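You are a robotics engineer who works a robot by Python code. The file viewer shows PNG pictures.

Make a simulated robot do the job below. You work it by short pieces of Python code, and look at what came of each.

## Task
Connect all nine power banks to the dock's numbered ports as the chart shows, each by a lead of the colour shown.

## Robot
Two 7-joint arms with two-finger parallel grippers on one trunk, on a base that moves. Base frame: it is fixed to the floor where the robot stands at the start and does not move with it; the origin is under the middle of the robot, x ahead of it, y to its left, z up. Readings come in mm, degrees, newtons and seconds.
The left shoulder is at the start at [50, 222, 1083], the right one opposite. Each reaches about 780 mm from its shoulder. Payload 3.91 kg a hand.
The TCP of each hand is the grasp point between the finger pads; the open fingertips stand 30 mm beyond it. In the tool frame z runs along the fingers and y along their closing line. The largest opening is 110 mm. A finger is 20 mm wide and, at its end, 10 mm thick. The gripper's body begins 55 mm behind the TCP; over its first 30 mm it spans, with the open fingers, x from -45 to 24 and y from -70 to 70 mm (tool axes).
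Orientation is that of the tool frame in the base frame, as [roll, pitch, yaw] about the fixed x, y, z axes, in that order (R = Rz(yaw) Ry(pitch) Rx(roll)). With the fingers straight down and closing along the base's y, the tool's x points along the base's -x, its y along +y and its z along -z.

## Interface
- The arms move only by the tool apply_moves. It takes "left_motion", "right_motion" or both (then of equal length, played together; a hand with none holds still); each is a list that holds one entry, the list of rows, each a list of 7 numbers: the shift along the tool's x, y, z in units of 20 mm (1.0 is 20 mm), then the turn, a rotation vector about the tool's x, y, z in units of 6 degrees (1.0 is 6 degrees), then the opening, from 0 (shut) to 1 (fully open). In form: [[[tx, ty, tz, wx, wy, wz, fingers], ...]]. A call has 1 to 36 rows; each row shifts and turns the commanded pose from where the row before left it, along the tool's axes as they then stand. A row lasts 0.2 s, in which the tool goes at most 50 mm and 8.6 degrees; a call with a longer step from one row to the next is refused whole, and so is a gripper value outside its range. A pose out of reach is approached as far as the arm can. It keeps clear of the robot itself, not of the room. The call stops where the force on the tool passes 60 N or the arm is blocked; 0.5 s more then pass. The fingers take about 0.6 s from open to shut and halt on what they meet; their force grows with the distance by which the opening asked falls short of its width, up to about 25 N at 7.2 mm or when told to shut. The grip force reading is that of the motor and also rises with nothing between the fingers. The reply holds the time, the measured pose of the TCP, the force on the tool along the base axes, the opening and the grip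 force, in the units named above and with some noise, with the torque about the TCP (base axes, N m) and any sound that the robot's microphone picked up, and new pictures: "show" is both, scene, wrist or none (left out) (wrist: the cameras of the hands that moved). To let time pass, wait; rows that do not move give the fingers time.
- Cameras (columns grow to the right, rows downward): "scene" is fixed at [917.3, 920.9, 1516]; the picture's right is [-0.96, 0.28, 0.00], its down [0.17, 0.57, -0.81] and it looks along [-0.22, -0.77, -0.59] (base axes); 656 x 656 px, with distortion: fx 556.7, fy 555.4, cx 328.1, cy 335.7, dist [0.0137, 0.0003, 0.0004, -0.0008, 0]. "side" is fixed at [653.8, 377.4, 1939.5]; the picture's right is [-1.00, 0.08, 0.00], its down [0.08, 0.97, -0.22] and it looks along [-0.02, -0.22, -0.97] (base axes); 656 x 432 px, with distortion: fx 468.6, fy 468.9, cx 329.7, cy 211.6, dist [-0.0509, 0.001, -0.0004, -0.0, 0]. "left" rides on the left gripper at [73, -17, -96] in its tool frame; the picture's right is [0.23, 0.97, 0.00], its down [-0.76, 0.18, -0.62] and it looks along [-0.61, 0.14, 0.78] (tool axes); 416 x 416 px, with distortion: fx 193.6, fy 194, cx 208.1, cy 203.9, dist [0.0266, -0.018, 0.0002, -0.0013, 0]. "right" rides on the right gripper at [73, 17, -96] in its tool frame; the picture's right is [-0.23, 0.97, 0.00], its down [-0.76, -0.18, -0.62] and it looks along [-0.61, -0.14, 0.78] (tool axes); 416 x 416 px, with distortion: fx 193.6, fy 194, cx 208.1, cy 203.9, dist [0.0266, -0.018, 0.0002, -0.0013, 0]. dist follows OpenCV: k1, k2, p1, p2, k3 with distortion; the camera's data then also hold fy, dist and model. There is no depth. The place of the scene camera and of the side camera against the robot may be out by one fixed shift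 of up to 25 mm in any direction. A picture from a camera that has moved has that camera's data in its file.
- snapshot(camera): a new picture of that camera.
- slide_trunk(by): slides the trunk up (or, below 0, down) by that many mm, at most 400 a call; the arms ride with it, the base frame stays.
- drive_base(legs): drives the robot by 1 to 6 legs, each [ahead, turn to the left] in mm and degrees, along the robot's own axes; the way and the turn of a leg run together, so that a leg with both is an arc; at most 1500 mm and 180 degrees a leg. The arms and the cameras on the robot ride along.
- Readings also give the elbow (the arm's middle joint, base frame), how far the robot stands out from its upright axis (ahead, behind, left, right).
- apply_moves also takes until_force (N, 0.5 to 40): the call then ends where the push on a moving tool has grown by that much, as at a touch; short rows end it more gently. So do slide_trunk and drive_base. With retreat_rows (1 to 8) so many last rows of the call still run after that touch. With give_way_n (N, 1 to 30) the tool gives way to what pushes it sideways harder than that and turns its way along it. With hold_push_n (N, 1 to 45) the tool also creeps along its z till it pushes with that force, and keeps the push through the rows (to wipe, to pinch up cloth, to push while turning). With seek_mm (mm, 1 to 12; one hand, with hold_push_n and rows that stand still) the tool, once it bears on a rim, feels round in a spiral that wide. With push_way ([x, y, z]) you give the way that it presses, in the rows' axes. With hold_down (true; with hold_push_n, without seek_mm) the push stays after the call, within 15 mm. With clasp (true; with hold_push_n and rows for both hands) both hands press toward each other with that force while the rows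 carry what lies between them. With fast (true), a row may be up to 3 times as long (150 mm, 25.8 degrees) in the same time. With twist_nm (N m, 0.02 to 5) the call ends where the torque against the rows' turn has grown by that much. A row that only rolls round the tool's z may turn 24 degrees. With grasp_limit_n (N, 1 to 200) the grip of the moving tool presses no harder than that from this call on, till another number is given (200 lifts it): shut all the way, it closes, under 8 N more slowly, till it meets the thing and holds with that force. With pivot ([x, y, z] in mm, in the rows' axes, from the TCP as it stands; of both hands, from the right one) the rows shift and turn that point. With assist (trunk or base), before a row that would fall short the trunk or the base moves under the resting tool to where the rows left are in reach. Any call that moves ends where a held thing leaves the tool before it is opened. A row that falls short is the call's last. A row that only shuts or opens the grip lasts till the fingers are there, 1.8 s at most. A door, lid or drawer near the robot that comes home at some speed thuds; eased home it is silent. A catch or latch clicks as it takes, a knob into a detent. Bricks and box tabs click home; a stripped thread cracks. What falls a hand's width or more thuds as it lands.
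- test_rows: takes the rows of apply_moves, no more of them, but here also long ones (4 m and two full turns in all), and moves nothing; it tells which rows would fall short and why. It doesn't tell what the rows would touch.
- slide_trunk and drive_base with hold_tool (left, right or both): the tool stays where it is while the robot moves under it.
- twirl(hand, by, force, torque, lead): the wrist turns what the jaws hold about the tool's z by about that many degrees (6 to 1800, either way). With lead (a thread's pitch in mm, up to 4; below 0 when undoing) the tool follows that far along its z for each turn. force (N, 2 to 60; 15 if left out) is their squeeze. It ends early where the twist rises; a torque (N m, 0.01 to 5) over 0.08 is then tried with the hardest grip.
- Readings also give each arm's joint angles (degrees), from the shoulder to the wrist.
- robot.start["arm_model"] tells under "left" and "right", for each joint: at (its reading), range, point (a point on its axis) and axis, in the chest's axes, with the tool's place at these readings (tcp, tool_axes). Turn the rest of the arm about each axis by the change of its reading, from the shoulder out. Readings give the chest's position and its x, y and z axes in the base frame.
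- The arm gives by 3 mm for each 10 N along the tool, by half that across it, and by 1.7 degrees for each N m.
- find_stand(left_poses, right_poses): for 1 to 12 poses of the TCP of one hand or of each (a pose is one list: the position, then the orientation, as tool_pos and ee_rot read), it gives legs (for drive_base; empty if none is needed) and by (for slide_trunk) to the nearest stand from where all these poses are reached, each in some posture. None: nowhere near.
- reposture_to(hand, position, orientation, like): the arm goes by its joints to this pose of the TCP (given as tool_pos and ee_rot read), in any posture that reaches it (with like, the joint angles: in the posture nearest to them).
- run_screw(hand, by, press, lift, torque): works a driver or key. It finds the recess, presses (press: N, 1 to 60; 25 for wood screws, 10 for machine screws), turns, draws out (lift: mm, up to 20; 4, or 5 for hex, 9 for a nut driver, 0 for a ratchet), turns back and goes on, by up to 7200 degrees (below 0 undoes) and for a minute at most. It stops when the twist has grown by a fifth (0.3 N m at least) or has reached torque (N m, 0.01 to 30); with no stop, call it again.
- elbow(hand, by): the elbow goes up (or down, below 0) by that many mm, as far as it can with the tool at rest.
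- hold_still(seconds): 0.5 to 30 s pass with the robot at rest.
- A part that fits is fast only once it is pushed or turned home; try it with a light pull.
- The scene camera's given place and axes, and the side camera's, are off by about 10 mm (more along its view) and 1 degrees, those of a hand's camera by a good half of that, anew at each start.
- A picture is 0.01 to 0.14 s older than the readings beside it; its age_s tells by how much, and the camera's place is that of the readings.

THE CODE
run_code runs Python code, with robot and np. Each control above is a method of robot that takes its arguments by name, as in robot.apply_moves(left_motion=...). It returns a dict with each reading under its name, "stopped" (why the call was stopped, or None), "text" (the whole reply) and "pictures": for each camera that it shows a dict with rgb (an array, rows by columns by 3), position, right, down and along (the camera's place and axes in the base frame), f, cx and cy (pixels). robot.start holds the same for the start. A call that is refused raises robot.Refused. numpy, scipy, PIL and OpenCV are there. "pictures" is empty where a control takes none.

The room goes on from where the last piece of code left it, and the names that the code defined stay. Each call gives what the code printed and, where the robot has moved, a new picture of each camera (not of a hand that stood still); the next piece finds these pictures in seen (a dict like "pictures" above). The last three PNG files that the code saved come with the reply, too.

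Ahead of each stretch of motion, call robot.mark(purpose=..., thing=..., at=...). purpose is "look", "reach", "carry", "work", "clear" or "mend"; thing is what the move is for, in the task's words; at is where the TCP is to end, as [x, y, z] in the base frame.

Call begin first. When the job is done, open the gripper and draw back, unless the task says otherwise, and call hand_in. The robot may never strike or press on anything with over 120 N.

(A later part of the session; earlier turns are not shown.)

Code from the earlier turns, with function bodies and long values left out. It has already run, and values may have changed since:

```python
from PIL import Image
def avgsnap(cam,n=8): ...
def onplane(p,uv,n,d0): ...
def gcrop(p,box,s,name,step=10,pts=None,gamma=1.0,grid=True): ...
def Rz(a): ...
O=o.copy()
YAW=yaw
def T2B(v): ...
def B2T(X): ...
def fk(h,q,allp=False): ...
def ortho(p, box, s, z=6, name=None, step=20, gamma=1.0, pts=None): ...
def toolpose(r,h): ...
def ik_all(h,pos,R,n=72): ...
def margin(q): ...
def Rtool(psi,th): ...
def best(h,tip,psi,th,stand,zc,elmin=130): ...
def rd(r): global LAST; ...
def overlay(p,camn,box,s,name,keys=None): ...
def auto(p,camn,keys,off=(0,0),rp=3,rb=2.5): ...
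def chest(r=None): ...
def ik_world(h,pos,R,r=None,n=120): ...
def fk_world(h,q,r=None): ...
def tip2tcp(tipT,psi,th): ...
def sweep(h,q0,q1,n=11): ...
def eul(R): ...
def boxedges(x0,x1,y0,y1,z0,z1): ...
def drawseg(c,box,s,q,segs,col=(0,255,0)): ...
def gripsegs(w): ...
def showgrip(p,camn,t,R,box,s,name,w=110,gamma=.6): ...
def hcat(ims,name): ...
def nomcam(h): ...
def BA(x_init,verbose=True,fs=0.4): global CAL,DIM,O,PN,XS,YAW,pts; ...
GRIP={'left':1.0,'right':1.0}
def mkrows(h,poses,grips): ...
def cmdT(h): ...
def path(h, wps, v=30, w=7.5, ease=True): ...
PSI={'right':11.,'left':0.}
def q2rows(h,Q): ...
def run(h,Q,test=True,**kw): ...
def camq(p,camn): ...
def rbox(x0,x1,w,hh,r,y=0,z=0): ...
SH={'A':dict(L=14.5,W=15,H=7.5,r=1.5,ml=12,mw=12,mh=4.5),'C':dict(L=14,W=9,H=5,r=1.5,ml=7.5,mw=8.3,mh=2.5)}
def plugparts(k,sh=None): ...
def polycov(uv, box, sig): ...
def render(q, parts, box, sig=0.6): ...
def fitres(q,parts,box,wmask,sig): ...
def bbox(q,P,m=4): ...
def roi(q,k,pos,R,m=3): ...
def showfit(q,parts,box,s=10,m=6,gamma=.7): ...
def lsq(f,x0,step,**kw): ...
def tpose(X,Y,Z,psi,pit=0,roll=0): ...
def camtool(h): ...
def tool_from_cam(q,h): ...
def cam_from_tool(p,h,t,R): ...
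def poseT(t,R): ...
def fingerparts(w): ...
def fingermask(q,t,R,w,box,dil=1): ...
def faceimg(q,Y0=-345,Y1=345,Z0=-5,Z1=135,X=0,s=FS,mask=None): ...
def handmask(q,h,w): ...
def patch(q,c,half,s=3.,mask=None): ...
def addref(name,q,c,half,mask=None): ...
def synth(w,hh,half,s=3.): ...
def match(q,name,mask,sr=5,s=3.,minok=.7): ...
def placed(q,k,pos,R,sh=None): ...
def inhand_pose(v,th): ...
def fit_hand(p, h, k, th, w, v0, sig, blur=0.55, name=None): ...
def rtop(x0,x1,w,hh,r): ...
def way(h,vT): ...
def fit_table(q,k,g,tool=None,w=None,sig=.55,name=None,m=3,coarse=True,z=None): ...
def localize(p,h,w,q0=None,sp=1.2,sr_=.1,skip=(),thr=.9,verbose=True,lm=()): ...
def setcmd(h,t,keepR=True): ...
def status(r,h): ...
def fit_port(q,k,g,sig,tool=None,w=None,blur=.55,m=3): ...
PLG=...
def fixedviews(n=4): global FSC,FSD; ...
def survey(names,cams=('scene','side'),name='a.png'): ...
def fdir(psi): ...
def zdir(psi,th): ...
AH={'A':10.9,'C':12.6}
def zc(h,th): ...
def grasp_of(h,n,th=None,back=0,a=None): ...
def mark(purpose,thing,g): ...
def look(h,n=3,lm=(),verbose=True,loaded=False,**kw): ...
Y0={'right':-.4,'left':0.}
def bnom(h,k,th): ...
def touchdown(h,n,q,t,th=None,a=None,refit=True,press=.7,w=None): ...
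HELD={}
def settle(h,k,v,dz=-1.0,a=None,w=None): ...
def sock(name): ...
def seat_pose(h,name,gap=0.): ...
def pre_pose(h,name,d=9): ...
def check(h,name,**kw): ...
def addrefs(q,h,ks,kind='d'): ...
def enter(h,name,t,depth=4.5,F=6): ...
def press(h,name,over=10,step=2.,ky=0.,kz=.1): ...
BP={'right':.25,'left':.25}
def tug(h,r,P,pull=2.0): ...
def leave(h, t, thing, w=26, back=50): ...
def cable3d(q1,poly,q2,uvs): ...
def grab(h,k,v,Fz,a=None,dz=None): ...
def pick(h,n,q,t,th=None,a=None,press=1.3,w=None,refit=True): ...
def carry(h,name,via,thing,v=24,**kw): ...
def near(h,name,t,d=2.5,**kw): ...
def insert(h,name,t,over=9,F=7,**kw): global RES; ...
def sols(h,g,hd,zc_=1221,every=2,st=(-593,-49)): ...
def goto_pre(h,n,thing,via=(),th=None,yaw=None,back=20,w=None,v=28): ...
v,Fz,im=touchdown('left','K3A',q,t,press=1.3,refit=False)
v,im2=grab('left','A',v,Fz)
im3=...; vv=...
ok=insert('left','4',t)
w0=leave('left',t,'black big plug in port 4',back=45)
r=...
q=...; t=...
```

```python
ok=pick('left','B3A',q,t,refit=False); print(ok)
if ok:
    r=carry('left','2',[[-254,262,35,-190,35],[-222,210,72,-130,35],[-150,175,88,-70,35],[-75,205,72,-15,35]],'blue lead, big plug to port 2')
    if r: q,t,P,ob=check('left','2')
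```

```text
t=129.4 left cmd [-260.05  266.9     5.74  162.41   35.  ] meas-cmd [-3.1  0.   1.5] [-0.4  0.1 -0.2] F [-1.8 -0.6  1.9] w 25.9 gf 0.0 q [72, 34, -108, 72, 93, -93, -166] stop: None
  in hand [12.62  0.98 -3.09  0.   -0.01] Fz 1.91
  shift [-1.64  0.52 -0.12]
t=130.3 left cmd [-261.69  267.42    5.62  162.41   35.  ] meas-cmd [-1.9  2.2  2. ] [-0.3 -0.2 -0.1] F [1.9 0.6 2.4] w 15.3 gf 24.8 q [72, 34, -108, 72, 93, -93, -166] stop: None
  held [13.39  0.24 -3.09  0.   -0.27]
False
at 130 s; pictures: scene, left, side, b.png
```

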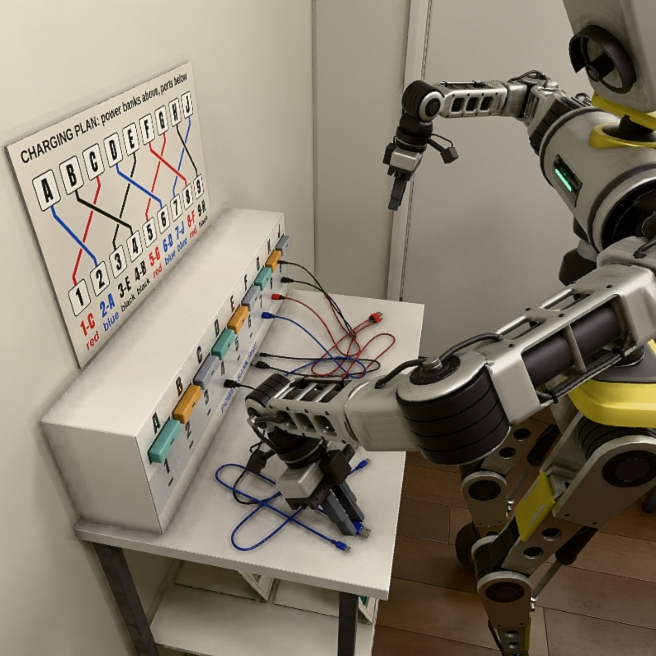

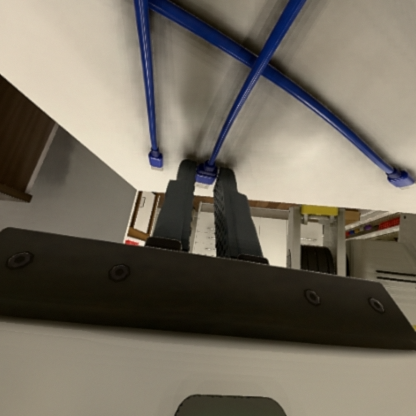

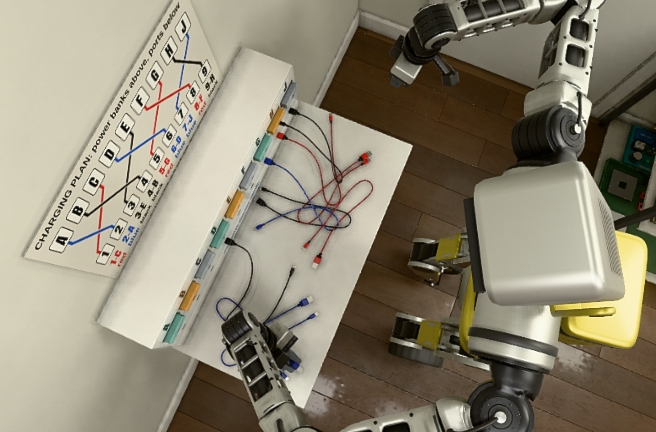

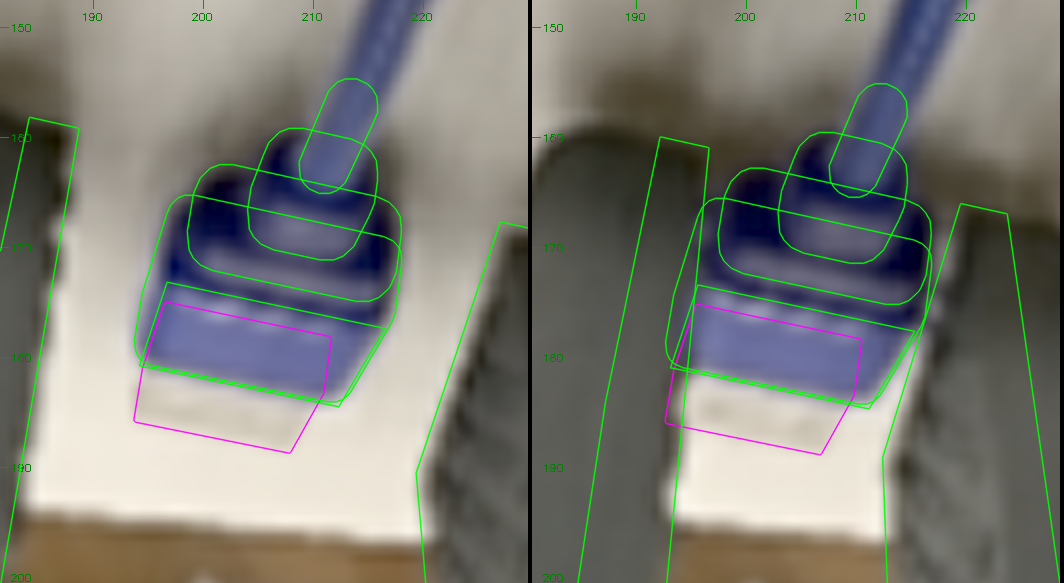

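```python
AH['A']=10.6; AH['C']=12.8
def grab(h,k,v,Fz,a=None,force=False):
    c=cmdT(h); c[3]=PSI[h]; da=v[0]-(a or AH[k]); dy=v[1]-Y0[h]; F=np.array(LAST[h+'_mean force'])@Rz(YAW); w=SH[k]['W']+4
    dz=np.clip((Fz-2.0)/2.5,-.8,1.5); Q=[]
    if abs(da)>(.9 if k=='A' else 1.3) or abs(dy)>2.2 or force:
        d=fdir(c[3])*da+fdir(c[3]+90)*dy+np.r_[F[:2],0]/1.8; print('  hop',d.round(2)); up=np.array([0,0,Fz/2.5+.7])
        w0=max(w+2*abs(dy),GRIP[h]*110); Q=[np.r_[c[:3]+up+d*.3,c[3:],w0],np.r_[c[:3]+up+d,c[3:],w0]]; g=np.r_[c[:3]+d+[0,0,dz],c[3:]]; Q+=[np.r_[g,w]]
    else: g=np.r_[c[:3]+[0,0,dz],c[3:]]
    r=run(h,Q+[np.r_[g,w],np.r_[g,0],np.r_[g,0],np.r_[g,0]]); p=avgsnap(h,3)
    v,im=fit_hand(p,h,k,round(c[4]),r[h+'_grip_width'],[a or AH[k],Y0[h],bnom(h,k,c[4]),0,0],[3,.3,.02,.02,.3]); print('  held',v)
    HELD[h]=dict(k=k,v=v,th=round(c[4]),pic=p); return v,im
def goodgrip(h,k,v,a=None):
    a=a or AH[k]; return abs(LAST[h+'_grip_width']-(SH[k]['W']-.2))<1.0 and (a-.5<v[0]<a+1.9 if k=='A' else a-1.6<v[0]<a+3)
def pick(h,n,q,t,th=None,a=None,press=1.3,w=None,refit=False):
    k=n[2]; setcmd(h,t,keepR=False)
    v,Fz,im=touchdown(h,n,q,t,th=th,a=a,press=press,w=w,refit=refit)
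    if Fz<0.8: v,Fz,im=settle(h,k,np.r_[v[0],Y0[h]],a=a)
    if Fz<0.8 or Fz>9 or abs(v[0]-(a or AH[k]))>3.5 or abs(v[1]-Y0[h])>3.5:
        Image.fromarray(im).save('b.png'); print('  NOT CLOSED'); return False
    v,im2=grab(h,k,v,Fz,a=a); hcat([im,im2],'b.png'); return goodgrip(h,k,v,a)
mark('mend','blue lead for 2-A, big plug: deeper grip',grasp_of('left','B3A'))
c=cmdT('left'); c[3]=PSI['left']; GRIP['left']=21/110
v,im=grab('left','A',np.array([12.7,.5]),2.4,force=True); Image.fromarray(im).save('b.png')
ok=goodgrip('left','A',v); print(ok)
if ok:
    r=carry('left','2',[[-254,262,35,-190,35],[-222,210,72,-130,35],[-150,175,88,-70,35],[-75,205,72,-15,35]],'blue lead, big plug to port 2')
    if r: q,t,P,ob=check('left','2')
```

```text
hop [-0.97  0.95  0.  ]
t=132.1 left cmd [-262.66  268.37    5.78  162.41   35.  ] meas-cmd [-3.1  1.3  2.6] [-0.1 -0.1 -0. ] F [ 0.  -0.2  2.6] w 15.3 gf 24.7 q [72, 34, -108, 73, 93, -93, -165] stop: None
  held [12.5   0.29 -3.09  0.   -0.16]
True
t=138.3 left cmd [-33.5  215.5   63.09  -0.    35.  ] meas-cmd [-3.3  1.5 -0. ] [-0.2 -0.   0.3] F [-0.2  0.2 -0.1] w 15.3 gf 25.0 q [73, 40, -99, 87, 46, -46, 60] stop: None
 loc d1(0.96 -0.1 -0.3) d3(0.97 -0.1 -0.0) t0(0.95 -0.1 -0.1) t1(0.95 -0.1 -0.0) p1(0.99 0.0 -0.0) p3(0.99 0.3 0.1) | shift [-1.02 -0.13 -1.38] [ 0.05 -0.05 -0.04]
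  tool [-37.38 216.08  62.66   0.22  34.98  -0.25] cmd [-33.5  215.5   63.09  -0.    35.  ]
  held was [12.5   0.29 -3.09  0.   -0.16] now [12.05  0.42 -3.09 -0.   -0.32] [12.43  0.42 -3.28 -3.14 -0.19]
  off [-3.88  0.58 -0.43  0.22 -0.02]
at 138 s; pictures: scene, left, side, b.png, a.png
```

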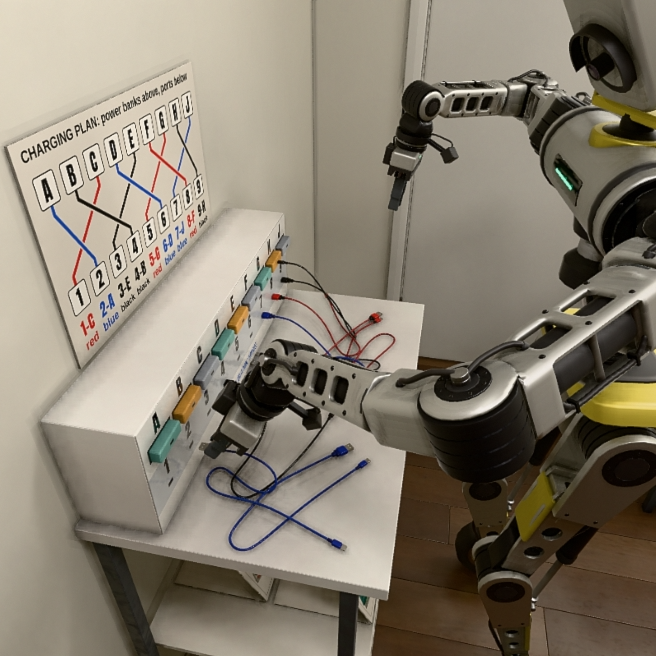

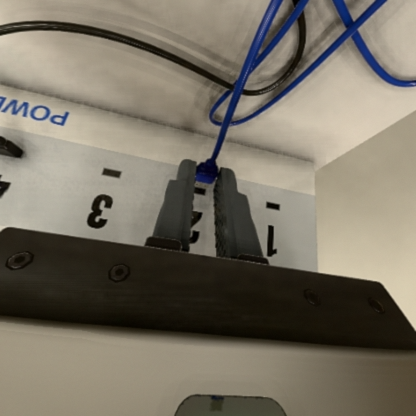

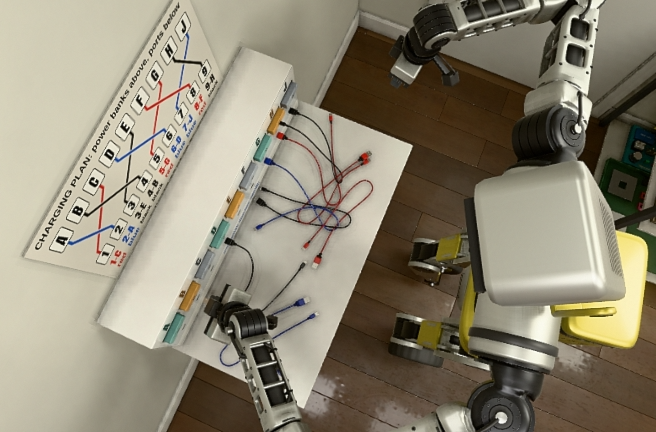

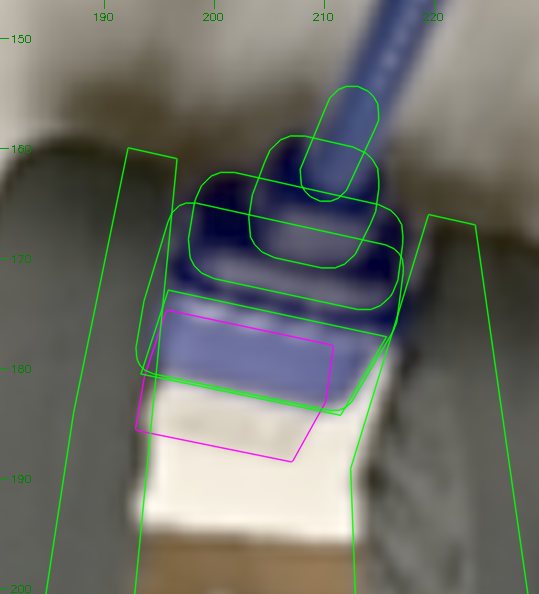

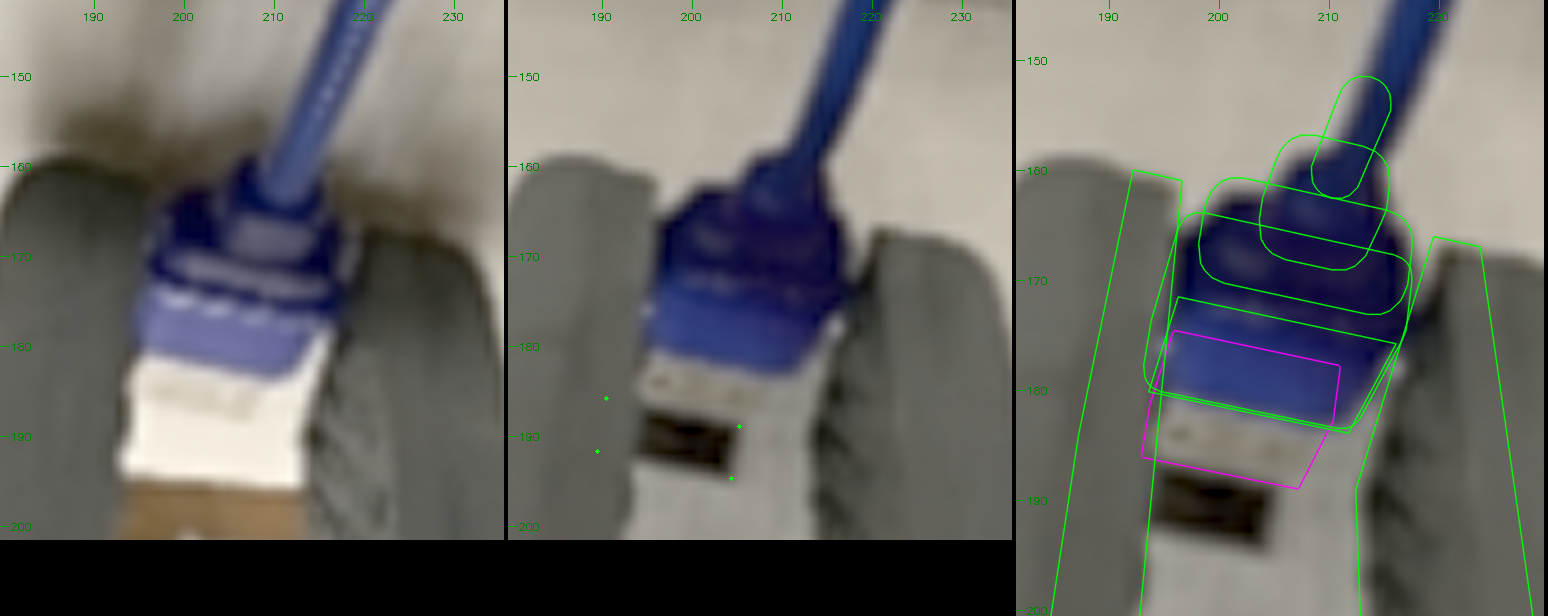

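```python
HELD['left']['v'][0]=12.0
ok=insert('left','2',t); print(ok); q,t,P,r=RES
fixedviews(6); gcrop(FSC,(190,370,400,570),6,'b.png',gamma=.8)
```

```text
t=139.1 left cmd [-26.5  215.5   63.09  -0.22  35.02] meas-cmd [3.4 1.6 1.6] [-0.2  0.1 -0. ] F [ 0.5 -0.4  0.1] w 15.3 gf 25.4 q [73, 39, -99, 83, 48, -45, 57] stop: None
 loc d1(0.97 -0.0 -0.2) d3(0.97 -0.2 -0.0) t0(0.95 -0.1 -0.1) t1(0.94 -0.1 -0.2) p1(1.00 -0.0 -0.0) p3(0.99 0.4 0.2) | shift [-1.62 -0.42 -1.76] [ 0.05 -0.07  0.01]
  tool [-25.11 215.09  64.    -0.32  34.93  -0.28] cmd [-26.5  215.5   63.09  -0.22  35.02]
  off [ 1.39 -0.41  0.91 -0.32 -0.07]
t=140.4 left cmd [-19.5  215.5   63.09  -0.22  35.02] meas-cmd [-1.8  0.6 -0.6] [-0.2  0.2  0. ] F [-4.3  0.8  1. ] w 15.3 gf 25.0 q [73, 38, -99, 82, 49, -45, 56] stop: None
  depth 2.0 tool [-22.05 215.24  62.13  -0.24  34.81  -0.18]
t=142.7 left cmd [ -3.   215.5   63.99  -0.22  35.02] meas-cmd [-6.8  0.3  0.4] [0.  1.1 0.2] F [-18.1   1.9   3.1] w 15.3 gf 25.1 q [74, 36, -99, 78, 52, -45, 52] stop: None
  > heard: snap
  gap -1.42 tool [-10.58 215.49  62.93  -0.09  33.84  -0.03]
t=143.8 left cmd [-14.37 215.5   63.48  -0.22  35.02] meas-cmd [ 3.4  0.8 -0.8] [-0.2 -0.2  0. ] F [ 7.3  1.1 -3.7] w 15.2 gf 25.0 q [73, 37, -98, 80, 49, -44, 54] stop: None
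  moved under pull -0.22 [-10.79 215.53  62.59  -0.24  35.23  -0.25]
True
at 144 s; pictures: scene, left, side, a.png, b.png
```

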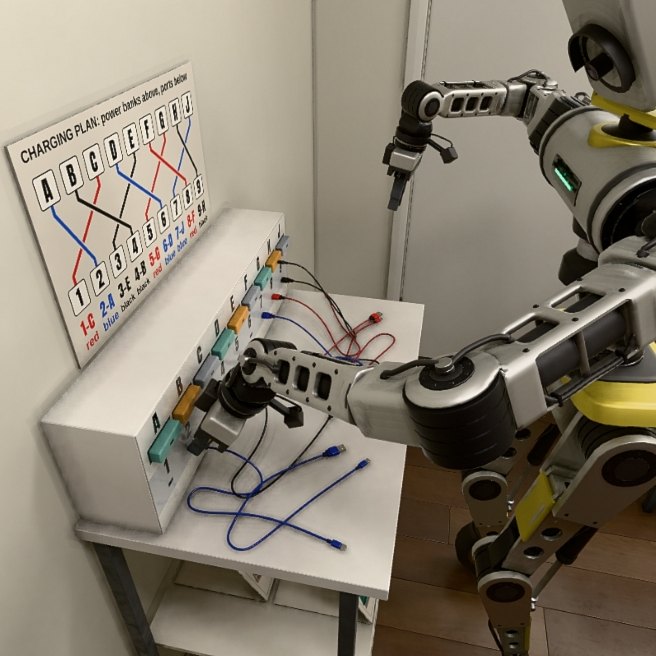

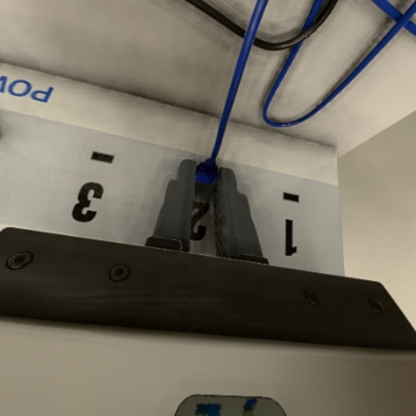

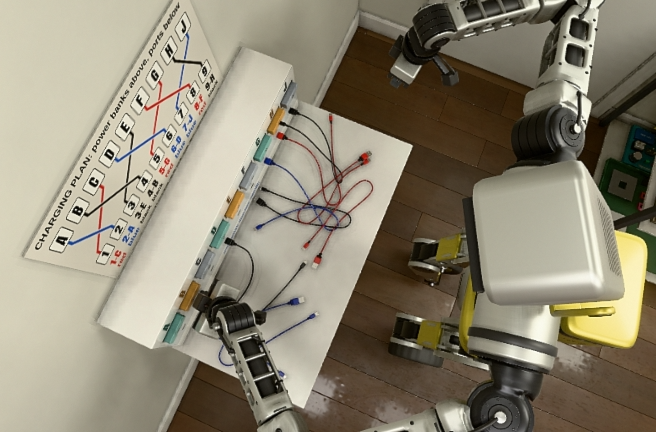

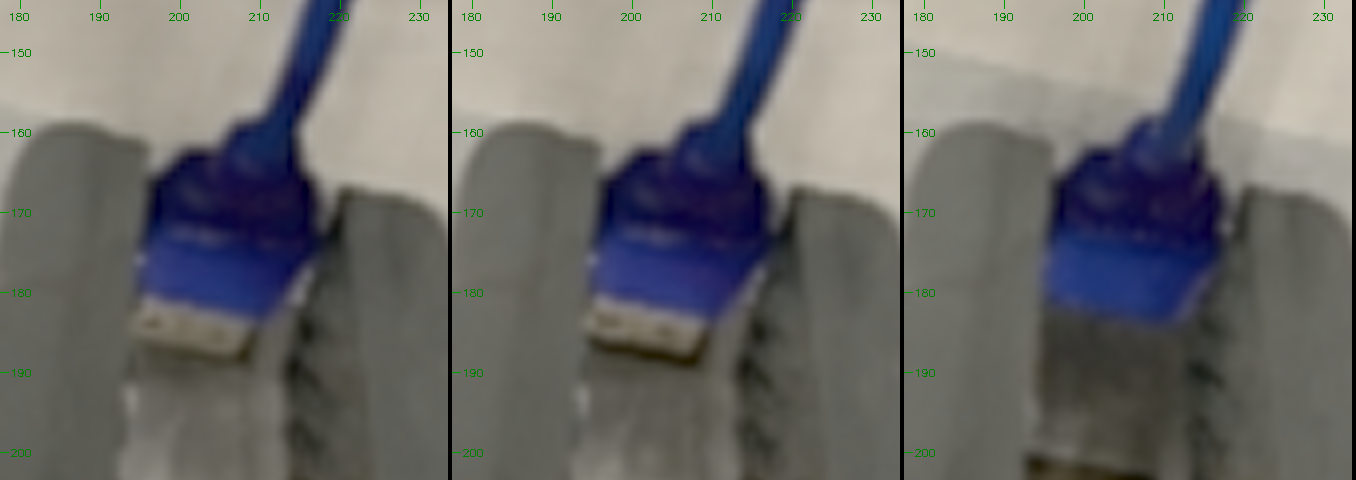

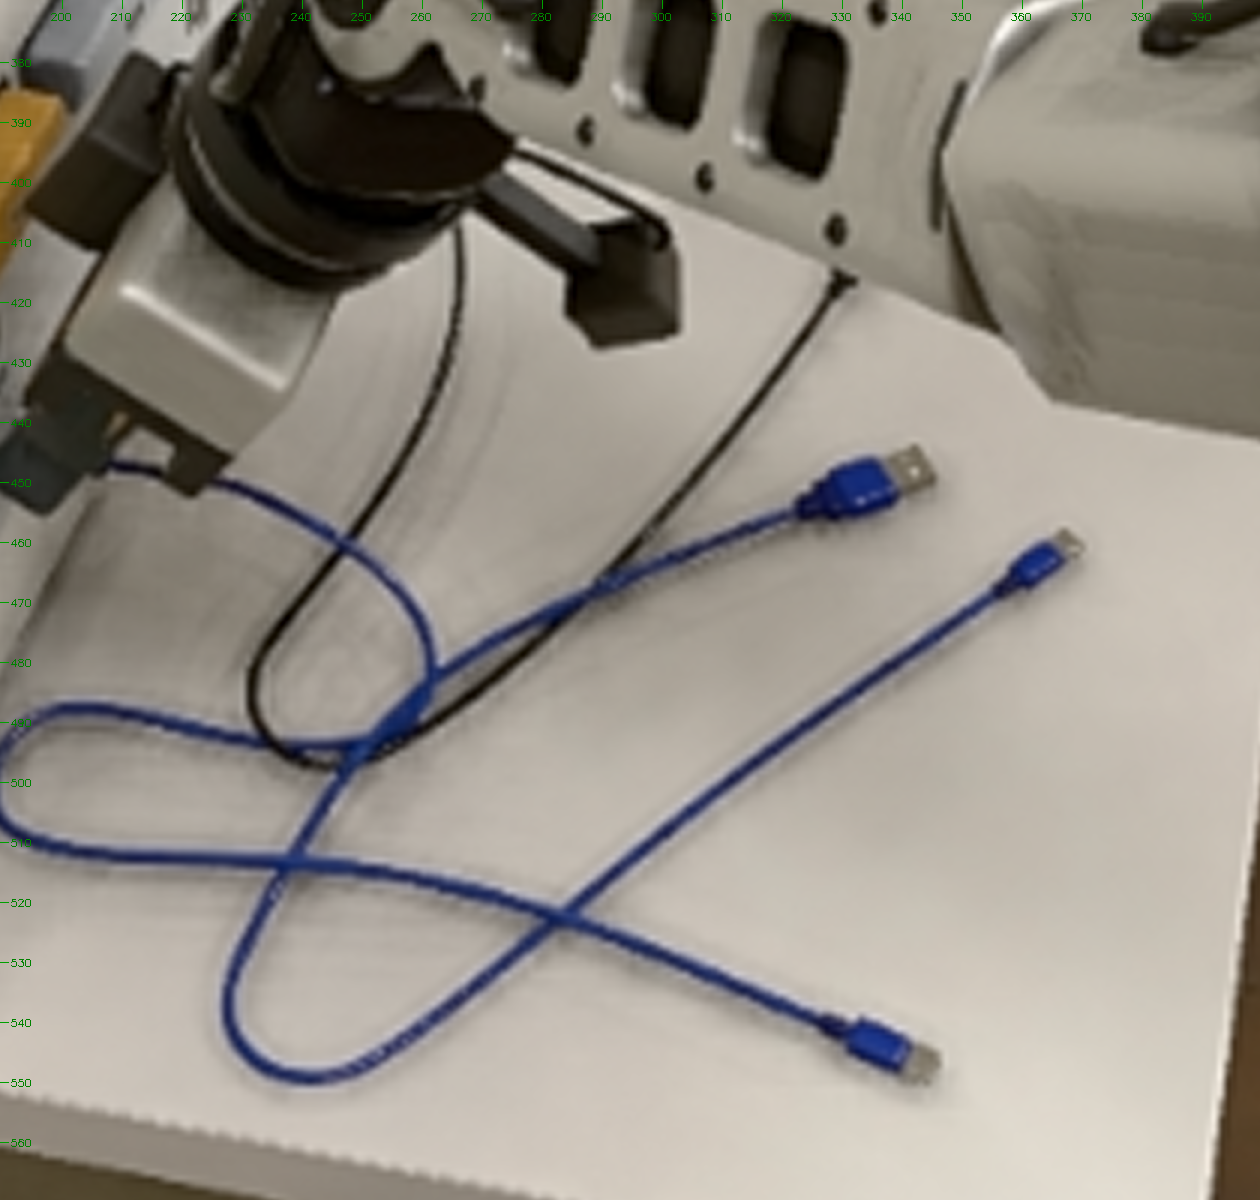

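```python
def tug(h,r,P,pull=1.1):
    F=np.array(r[h+'_mean force'])@Rz(YAW); c=cmdT(h); e=c.copy(); e[0]+=F[0]/1.95-pull; e[2]-=0.1*(c[0]-e[0]-pull)*(.9 if HELD[h]['k']=='A' else .3)
    n=max(2,int(np.ceil((c[0]-e[0])/4))); Q=[np.r_[c+(e-c)*i/n,0] for i in range(1,n+1)]+[np.r_[e,0]]*2
    r=run(h,Q); q,t,P2,ob=look(h,3,verbose=False); print('  moved under pull %.2f'%(P2[0]-P[0]),P2); return q,t,P2
def insert(h,name,t,over=None,F=8,**kw):
    global RES
    k=HELD[h]['k']; over=over or (8.5 if k=='A' else 9.5)
    q,t,P=near(h,name,t,**kw); bx=(180,142,236,202) if h=='right' else (178,144,234,204); ims=[gcrop(q,bx,8,None,gamma=.6)]
    RES=(q,t,P,None)
    if np.abs(P[1:3]-pre_pose(h,name)[1:3]).max()>1.7: hcat(ims,'a.png'); print('too far off'); return False
    q,t,P,dep=enter(h,name,t,depth=5 if k=='A' else 5.5,F=F if k=='A' else 10); ims.append(gcrop(q,bx,8,None,gamma=.6)); RES=(q,t,P,None)
    if dep<(1.8 if k=='A' else 1.3): hcat(ims,'a.png'); print('NOT ENTERED'); return False
    q,t,P,r=press(h,name,over=over,kz=.1 if k=='A' else 0); ims.append(gcrop(q,bx,8,None,gamma=.6)); hcat(ims,'a.png'); RES=(q,t,P,r)
    if 'snap' not in r['text']: print('NO SNAP'); return False
    q,t,P=tug(h,r,P); RES=(q,t,P,r); return True
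def guess(n,q,front,tail):
    g0=B2T(onplane(q,front,[0,0,1],O[2]+4)); g1=B2T(onplane(q,tail,[0,0,1],O[2]+3)); PLG[n]=np.array([g0[0],g0[1],np.degrees(np.arctan2(*(g0-g1)[1::-1]))]); return PLG[n]
print(guess('K3C',FSD,(303.8,263.3),(295,274))); survey(['K3C','R3A','R3C'],('side',),name='b.png')
w0=leave('left',t,'blue big plug in port 2',back=45)
r=goto_pre('left','K3C','black lead for 4-B, small plug',via=[w0,[-120,150,115,-55,20,19]])
if r:
    q,t,P,ob=look('left',lm=['K3C','R3A'])
    a=fit_table(q,'C',PLG['K3C'],t,19,name='a.png'); print(a[:2])
```

```text
[-186.03   44.13 -105.87]
K3C [-185.9   42.6 -103.7] rms 9
R3A [-211.8   31.7   88.3] rms 9
R3C [-169.6    8.1   72.8] rms 7
t=145.2 left cmd [-14.37 215.5   63.48  -0.22  35.02] meas-cmd [ 3.5  0.5 -0.8] [-0.2 -0.3 -0. ] F [-0.5  0.4 -0.3] w 26.0 gf 0.1 q [73, 36, -98, 79, 49, -44, 54] stop: None
t=149.4 left cmd [-182.29   57.4    22.37 -103.73    7.  ] meas-cmd [0.  0.4 1.3] [ 0.   0.2 -0.2] F [ 0.3  0.  -0.9] w 19.2 gf 0.0 q [78, 23, -108, 88, 84, -62, -44] stop: None
 loc t4(0.97 -0.1 -0.1) t5(0.97 0.2 0.0) K3C(1.00 1.2 -0.3) R3A(1.00 -5.2 2.2) | shift [ 1.41  1.98 -0.08] [-0.    0.02 -0.17]
  tool [-181.41   59.22   24.53 -103.69    7.03   -0.24] cmd [-182.29   57.4    22.37 -103.73    7.  ]
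(array([-186.71,   42.21, -103.04]), np.float64(10.527562184810535))
at 149 s; pictures: scene, left, side, b.png, a.png
```

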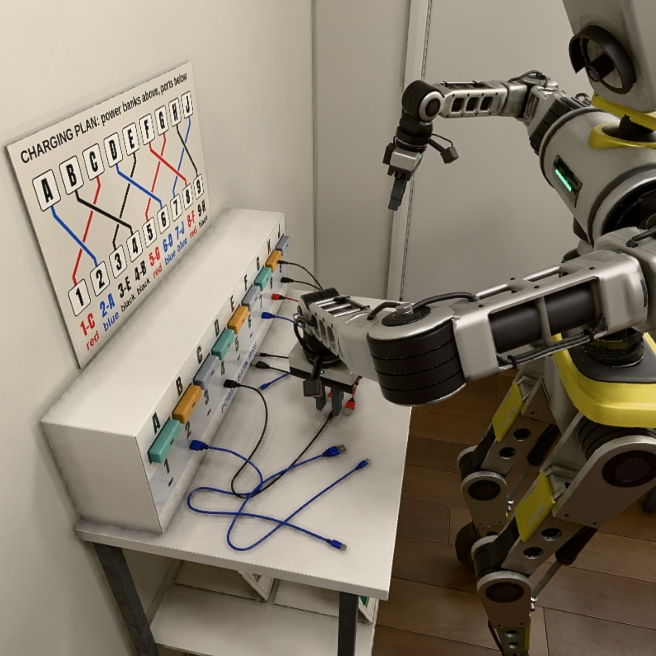

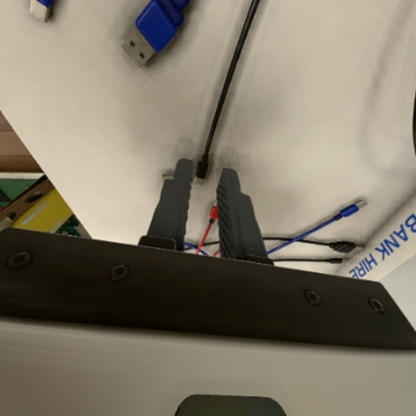

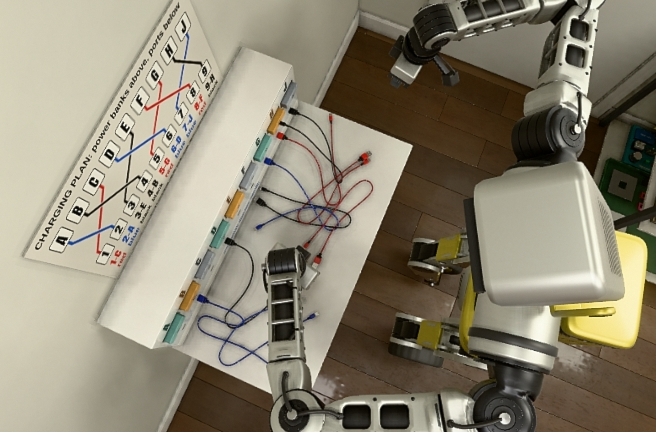

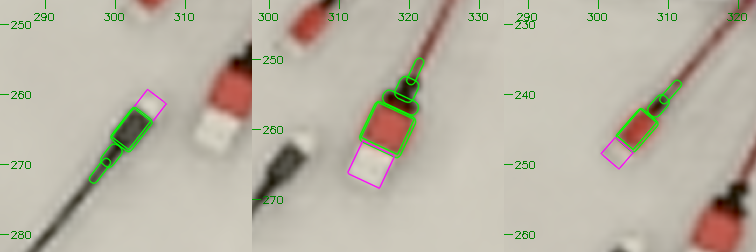

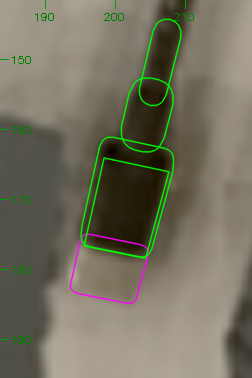

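```python
print(cmdT('left'),cmdT('right'))
print({k:np.round(v,1).tolist() for k,v in PLG.items()})
```

```text
[-182.29   57.4    22.37 -103.73    7.  ] [-231.36 -385.85  216.37   -7.25    9.8 ]
{'B3C': [-253.6, 302.3, 162.2], 'B3A': [-270.6, 269.7, 162.4], 'B2A': [-229.5, 121.3, -130.7], 'B2C': [-258.2, 144.9, -127.0], 'K3A': [-127.2, 62.3, -98.3], 'K3C': [-185.9, 42.6, -103.7], 'R3A': [-211.8, 31.7, 88.3], 'R3C': [-169.6, 8.1, 72.8], 'B1C': [-41.4, 10.8, 53.3], 'K2A': [-12, -55, -8], 'K2C': [-9, -88, 0], 'K1A': [-31.3, -199.1, -17.4], 'K1C': [-46.0, -243.8, 6.8], 'R1A': [-77.4, -283.8, -47.5], 'R1C': [-91, -339, -65], 'R2A': [-219, -276, -118], 'R2C': [-227, -263, -122]}
at 149 s; pictures: none, as the robot has not moved
```

```python
fixedviews(4)
ortho(FSD,(-340,20,-360,360),2,z=4,name='o.png',step=40,gamma=.8)
gcrop(FSC,(150,180,560,520),3,'s.png',step=20,gamma=.8)
q,t,P,ob=look('left',lm=['K3C'])
gcrop(q,(100,80,320,300),4,'h.png',gamma=.7)
```

```text
loc t4(0.97 -0.1 -0.1) t5(0.97 0.1 0.1) K3C(1.00 0.1 -0.1) | shift [ 2.05  1.61 -0.98] [-0.02  0.06 -0.02]
  tool [-180.62   58.83   23.64 -103.77    7.01   -0.11] cmd [-182.29   57.4    22.37 -103.73    7.  ]
at 149 s; pictures: o.png, s.png, h.png
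```

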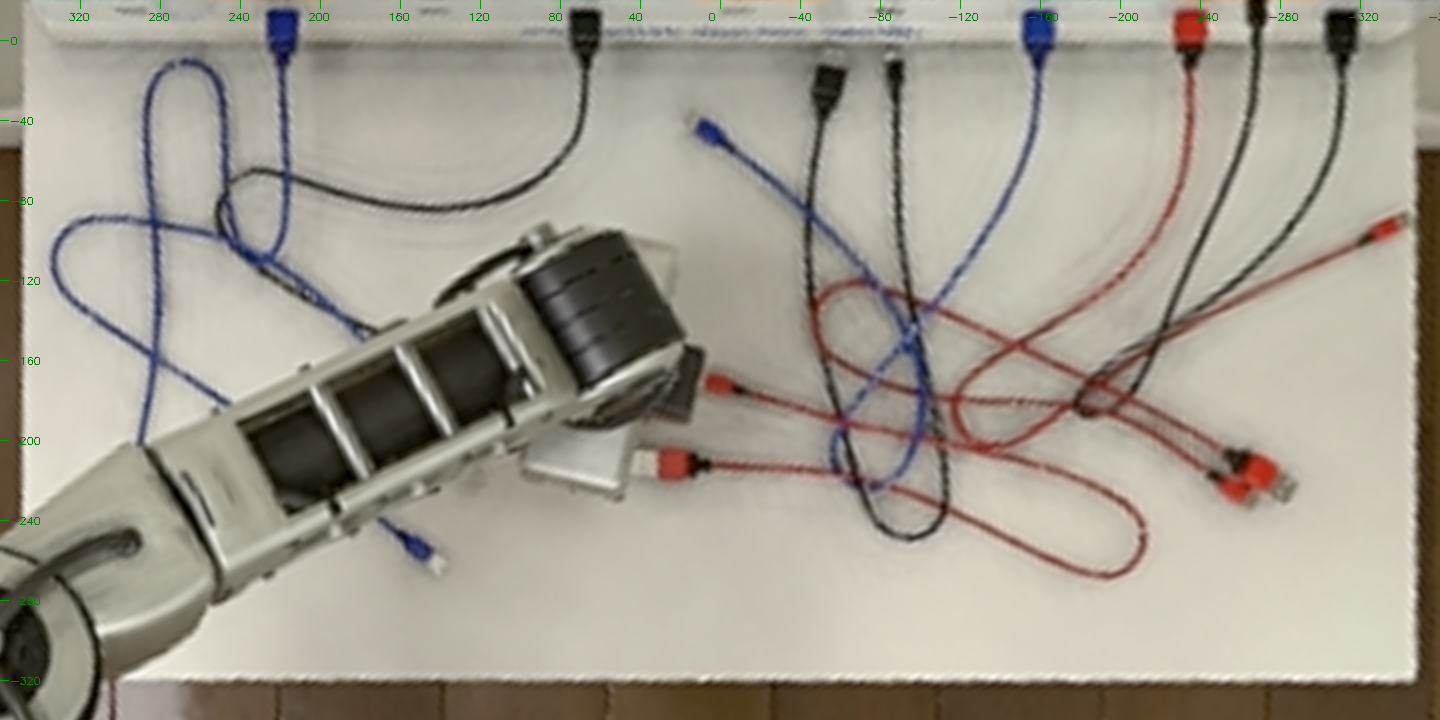

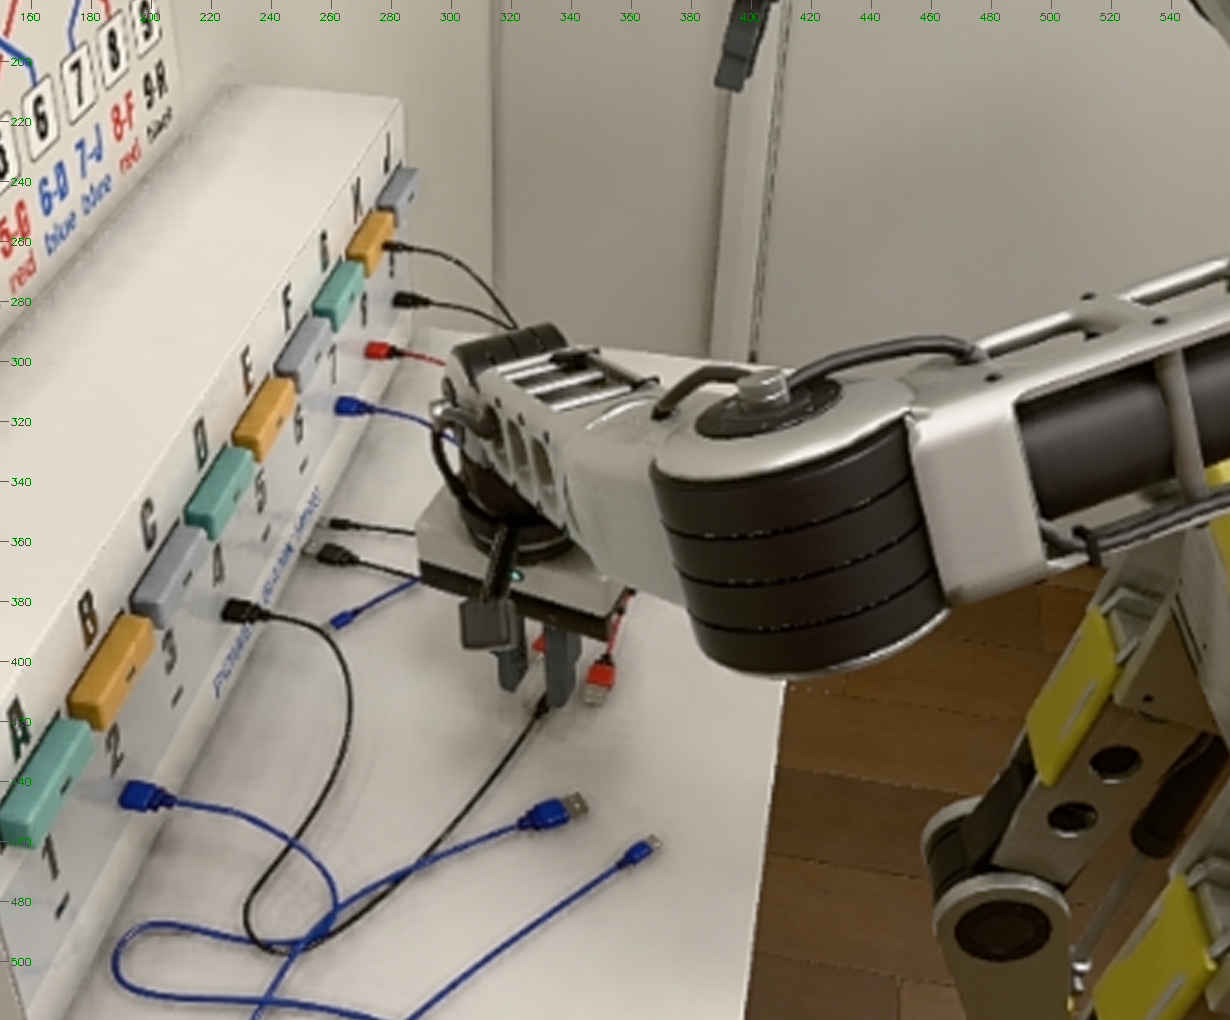

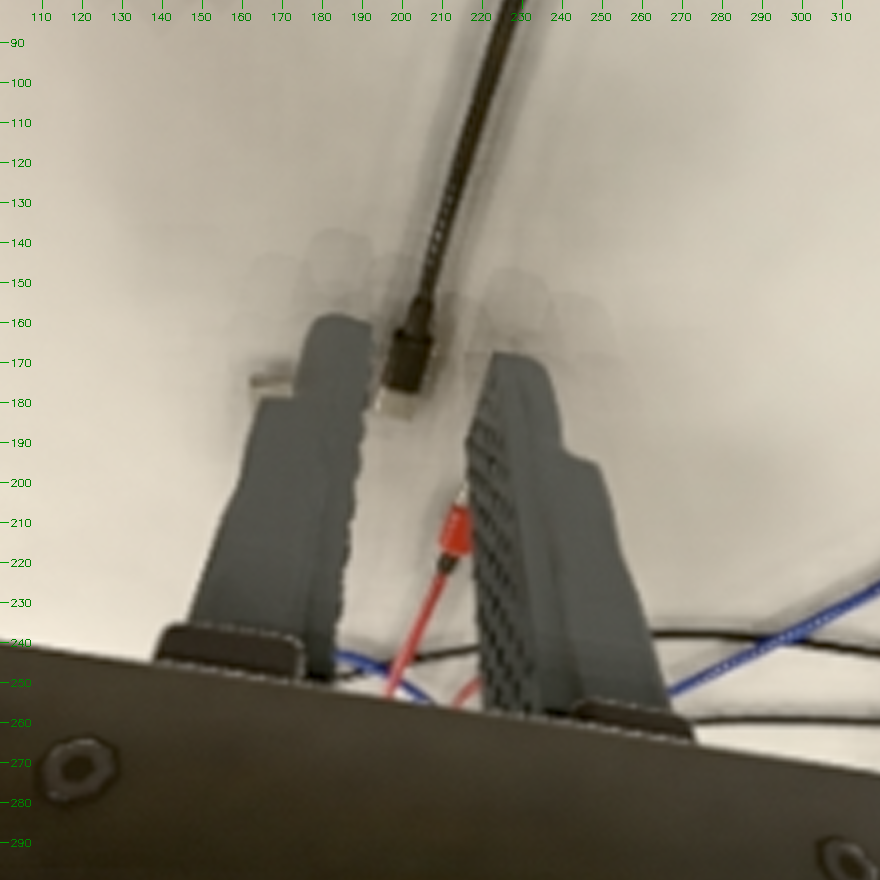

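```python
ok=pick('left','K3C',q,t,press=1.5,w=17.5); print(ok)
```

```text
t=150.9 left cmd [-183.35   55.15    1.02 -103.73    7.  ] meas-cmd [-1.5 -0.8  2.4] [ 0.   0.1 -0.1] F [-0.2  0.6  5. ] w 17.2 gf 0.0 q [76, 21, -108, 86, 82, -61, -45] stop: None
  in hand [12.27  0.15  0.38  0.    1.14] Fz 5.04
t=152.0 left cmd [-183.35   55.15    2.23 -103.73    7.  ] meas-cmd [-1.5 -0.9  1.2] [-0.2 -0.  -0. ] F [0.  0.3 2.6] w 8.5 gf 25.1 q [75, 21, -108, 86, 82, -60, -45] stop: None
  held [12.17  0.5   0.38  0.    0.06]
True
at 152 s; pictures: scene, left, side, b.png
```

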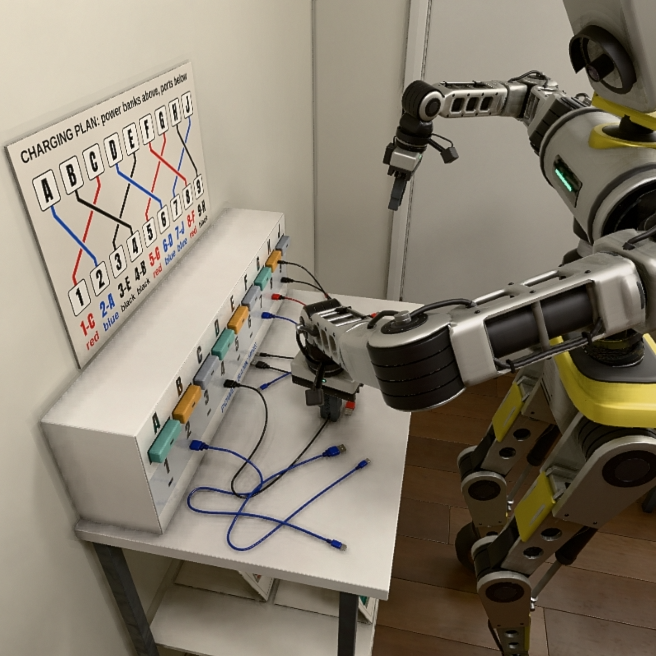

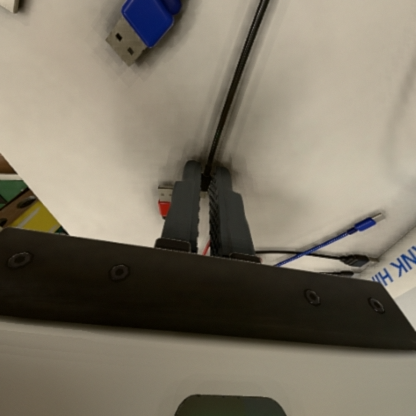

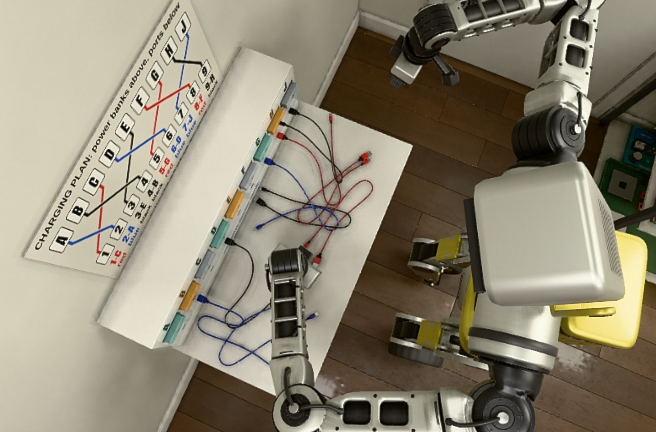

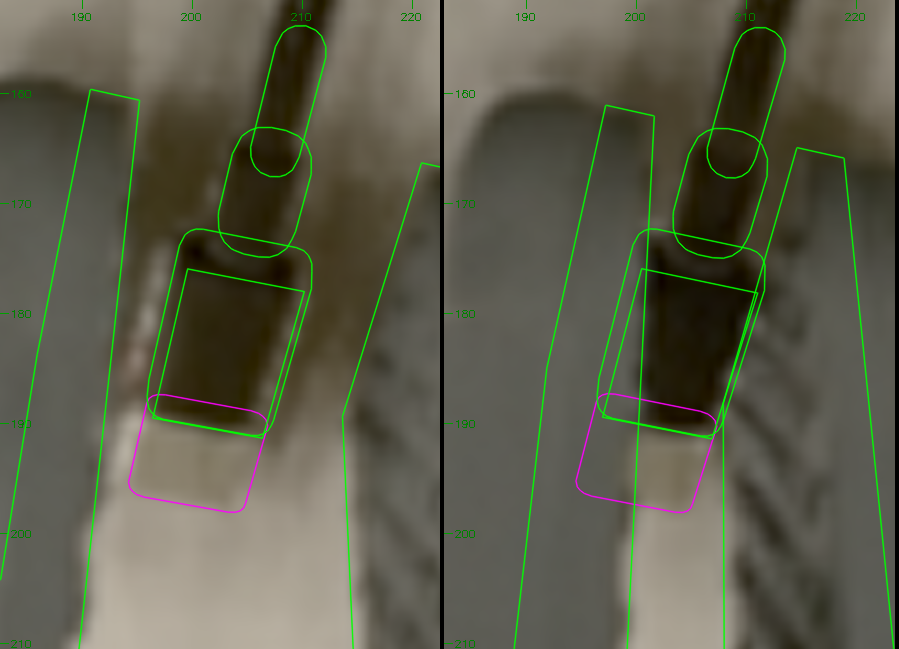

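```python
r=carry('left','B',[(-178,62,25,-101,7),(-140,115,95,-68,7),(-80,195,140,-14,7)],'black lead small plug to power bank B')
q,t,P,ob=check('left','B')
```

```text
t=155.7 left cmd [-44.67 215.5  144.62  -0.     7.  ] meas-cmd [-0.6  0.3 -1. ] [-0.  -0.1 -0.2] F [0.3 0.2 0.1] w 8.5 gf 24.5 q [89, 30, -100, 67, 90, -73, 30] stop: None
 loc d1(0.98 -0.1 -0.2) d3(0.98 -0.1 -0.1) d4(0.97 -0.1 -0.1) t0(0.93 0.0 0.0) p1(0.97 0.2 0.2) b1(0.99 -0.1 -0.0) p3(0.98 0.2 0.3) b3(0.99 0.1 0.1) | shift [-0.01 -0.03 -0.46] [-0.01 -0.08  0.01]
  tool [-44.5  215.11 143.89  -0.12   7.21  -0.07] cmd [-44.67 215.5  144.62  -0.     7.  ]
  held was [12.17  0.5   0.38  0.    0.06] now [12.36  0.26  0.38  0.    0.06] [12.25  0.23  0.4   2.1   0.25]
  off [ 0.17 -0.39 -0.73 -0.12  0.21]
at 156 s; pictures: scene, left, side, a.png
```

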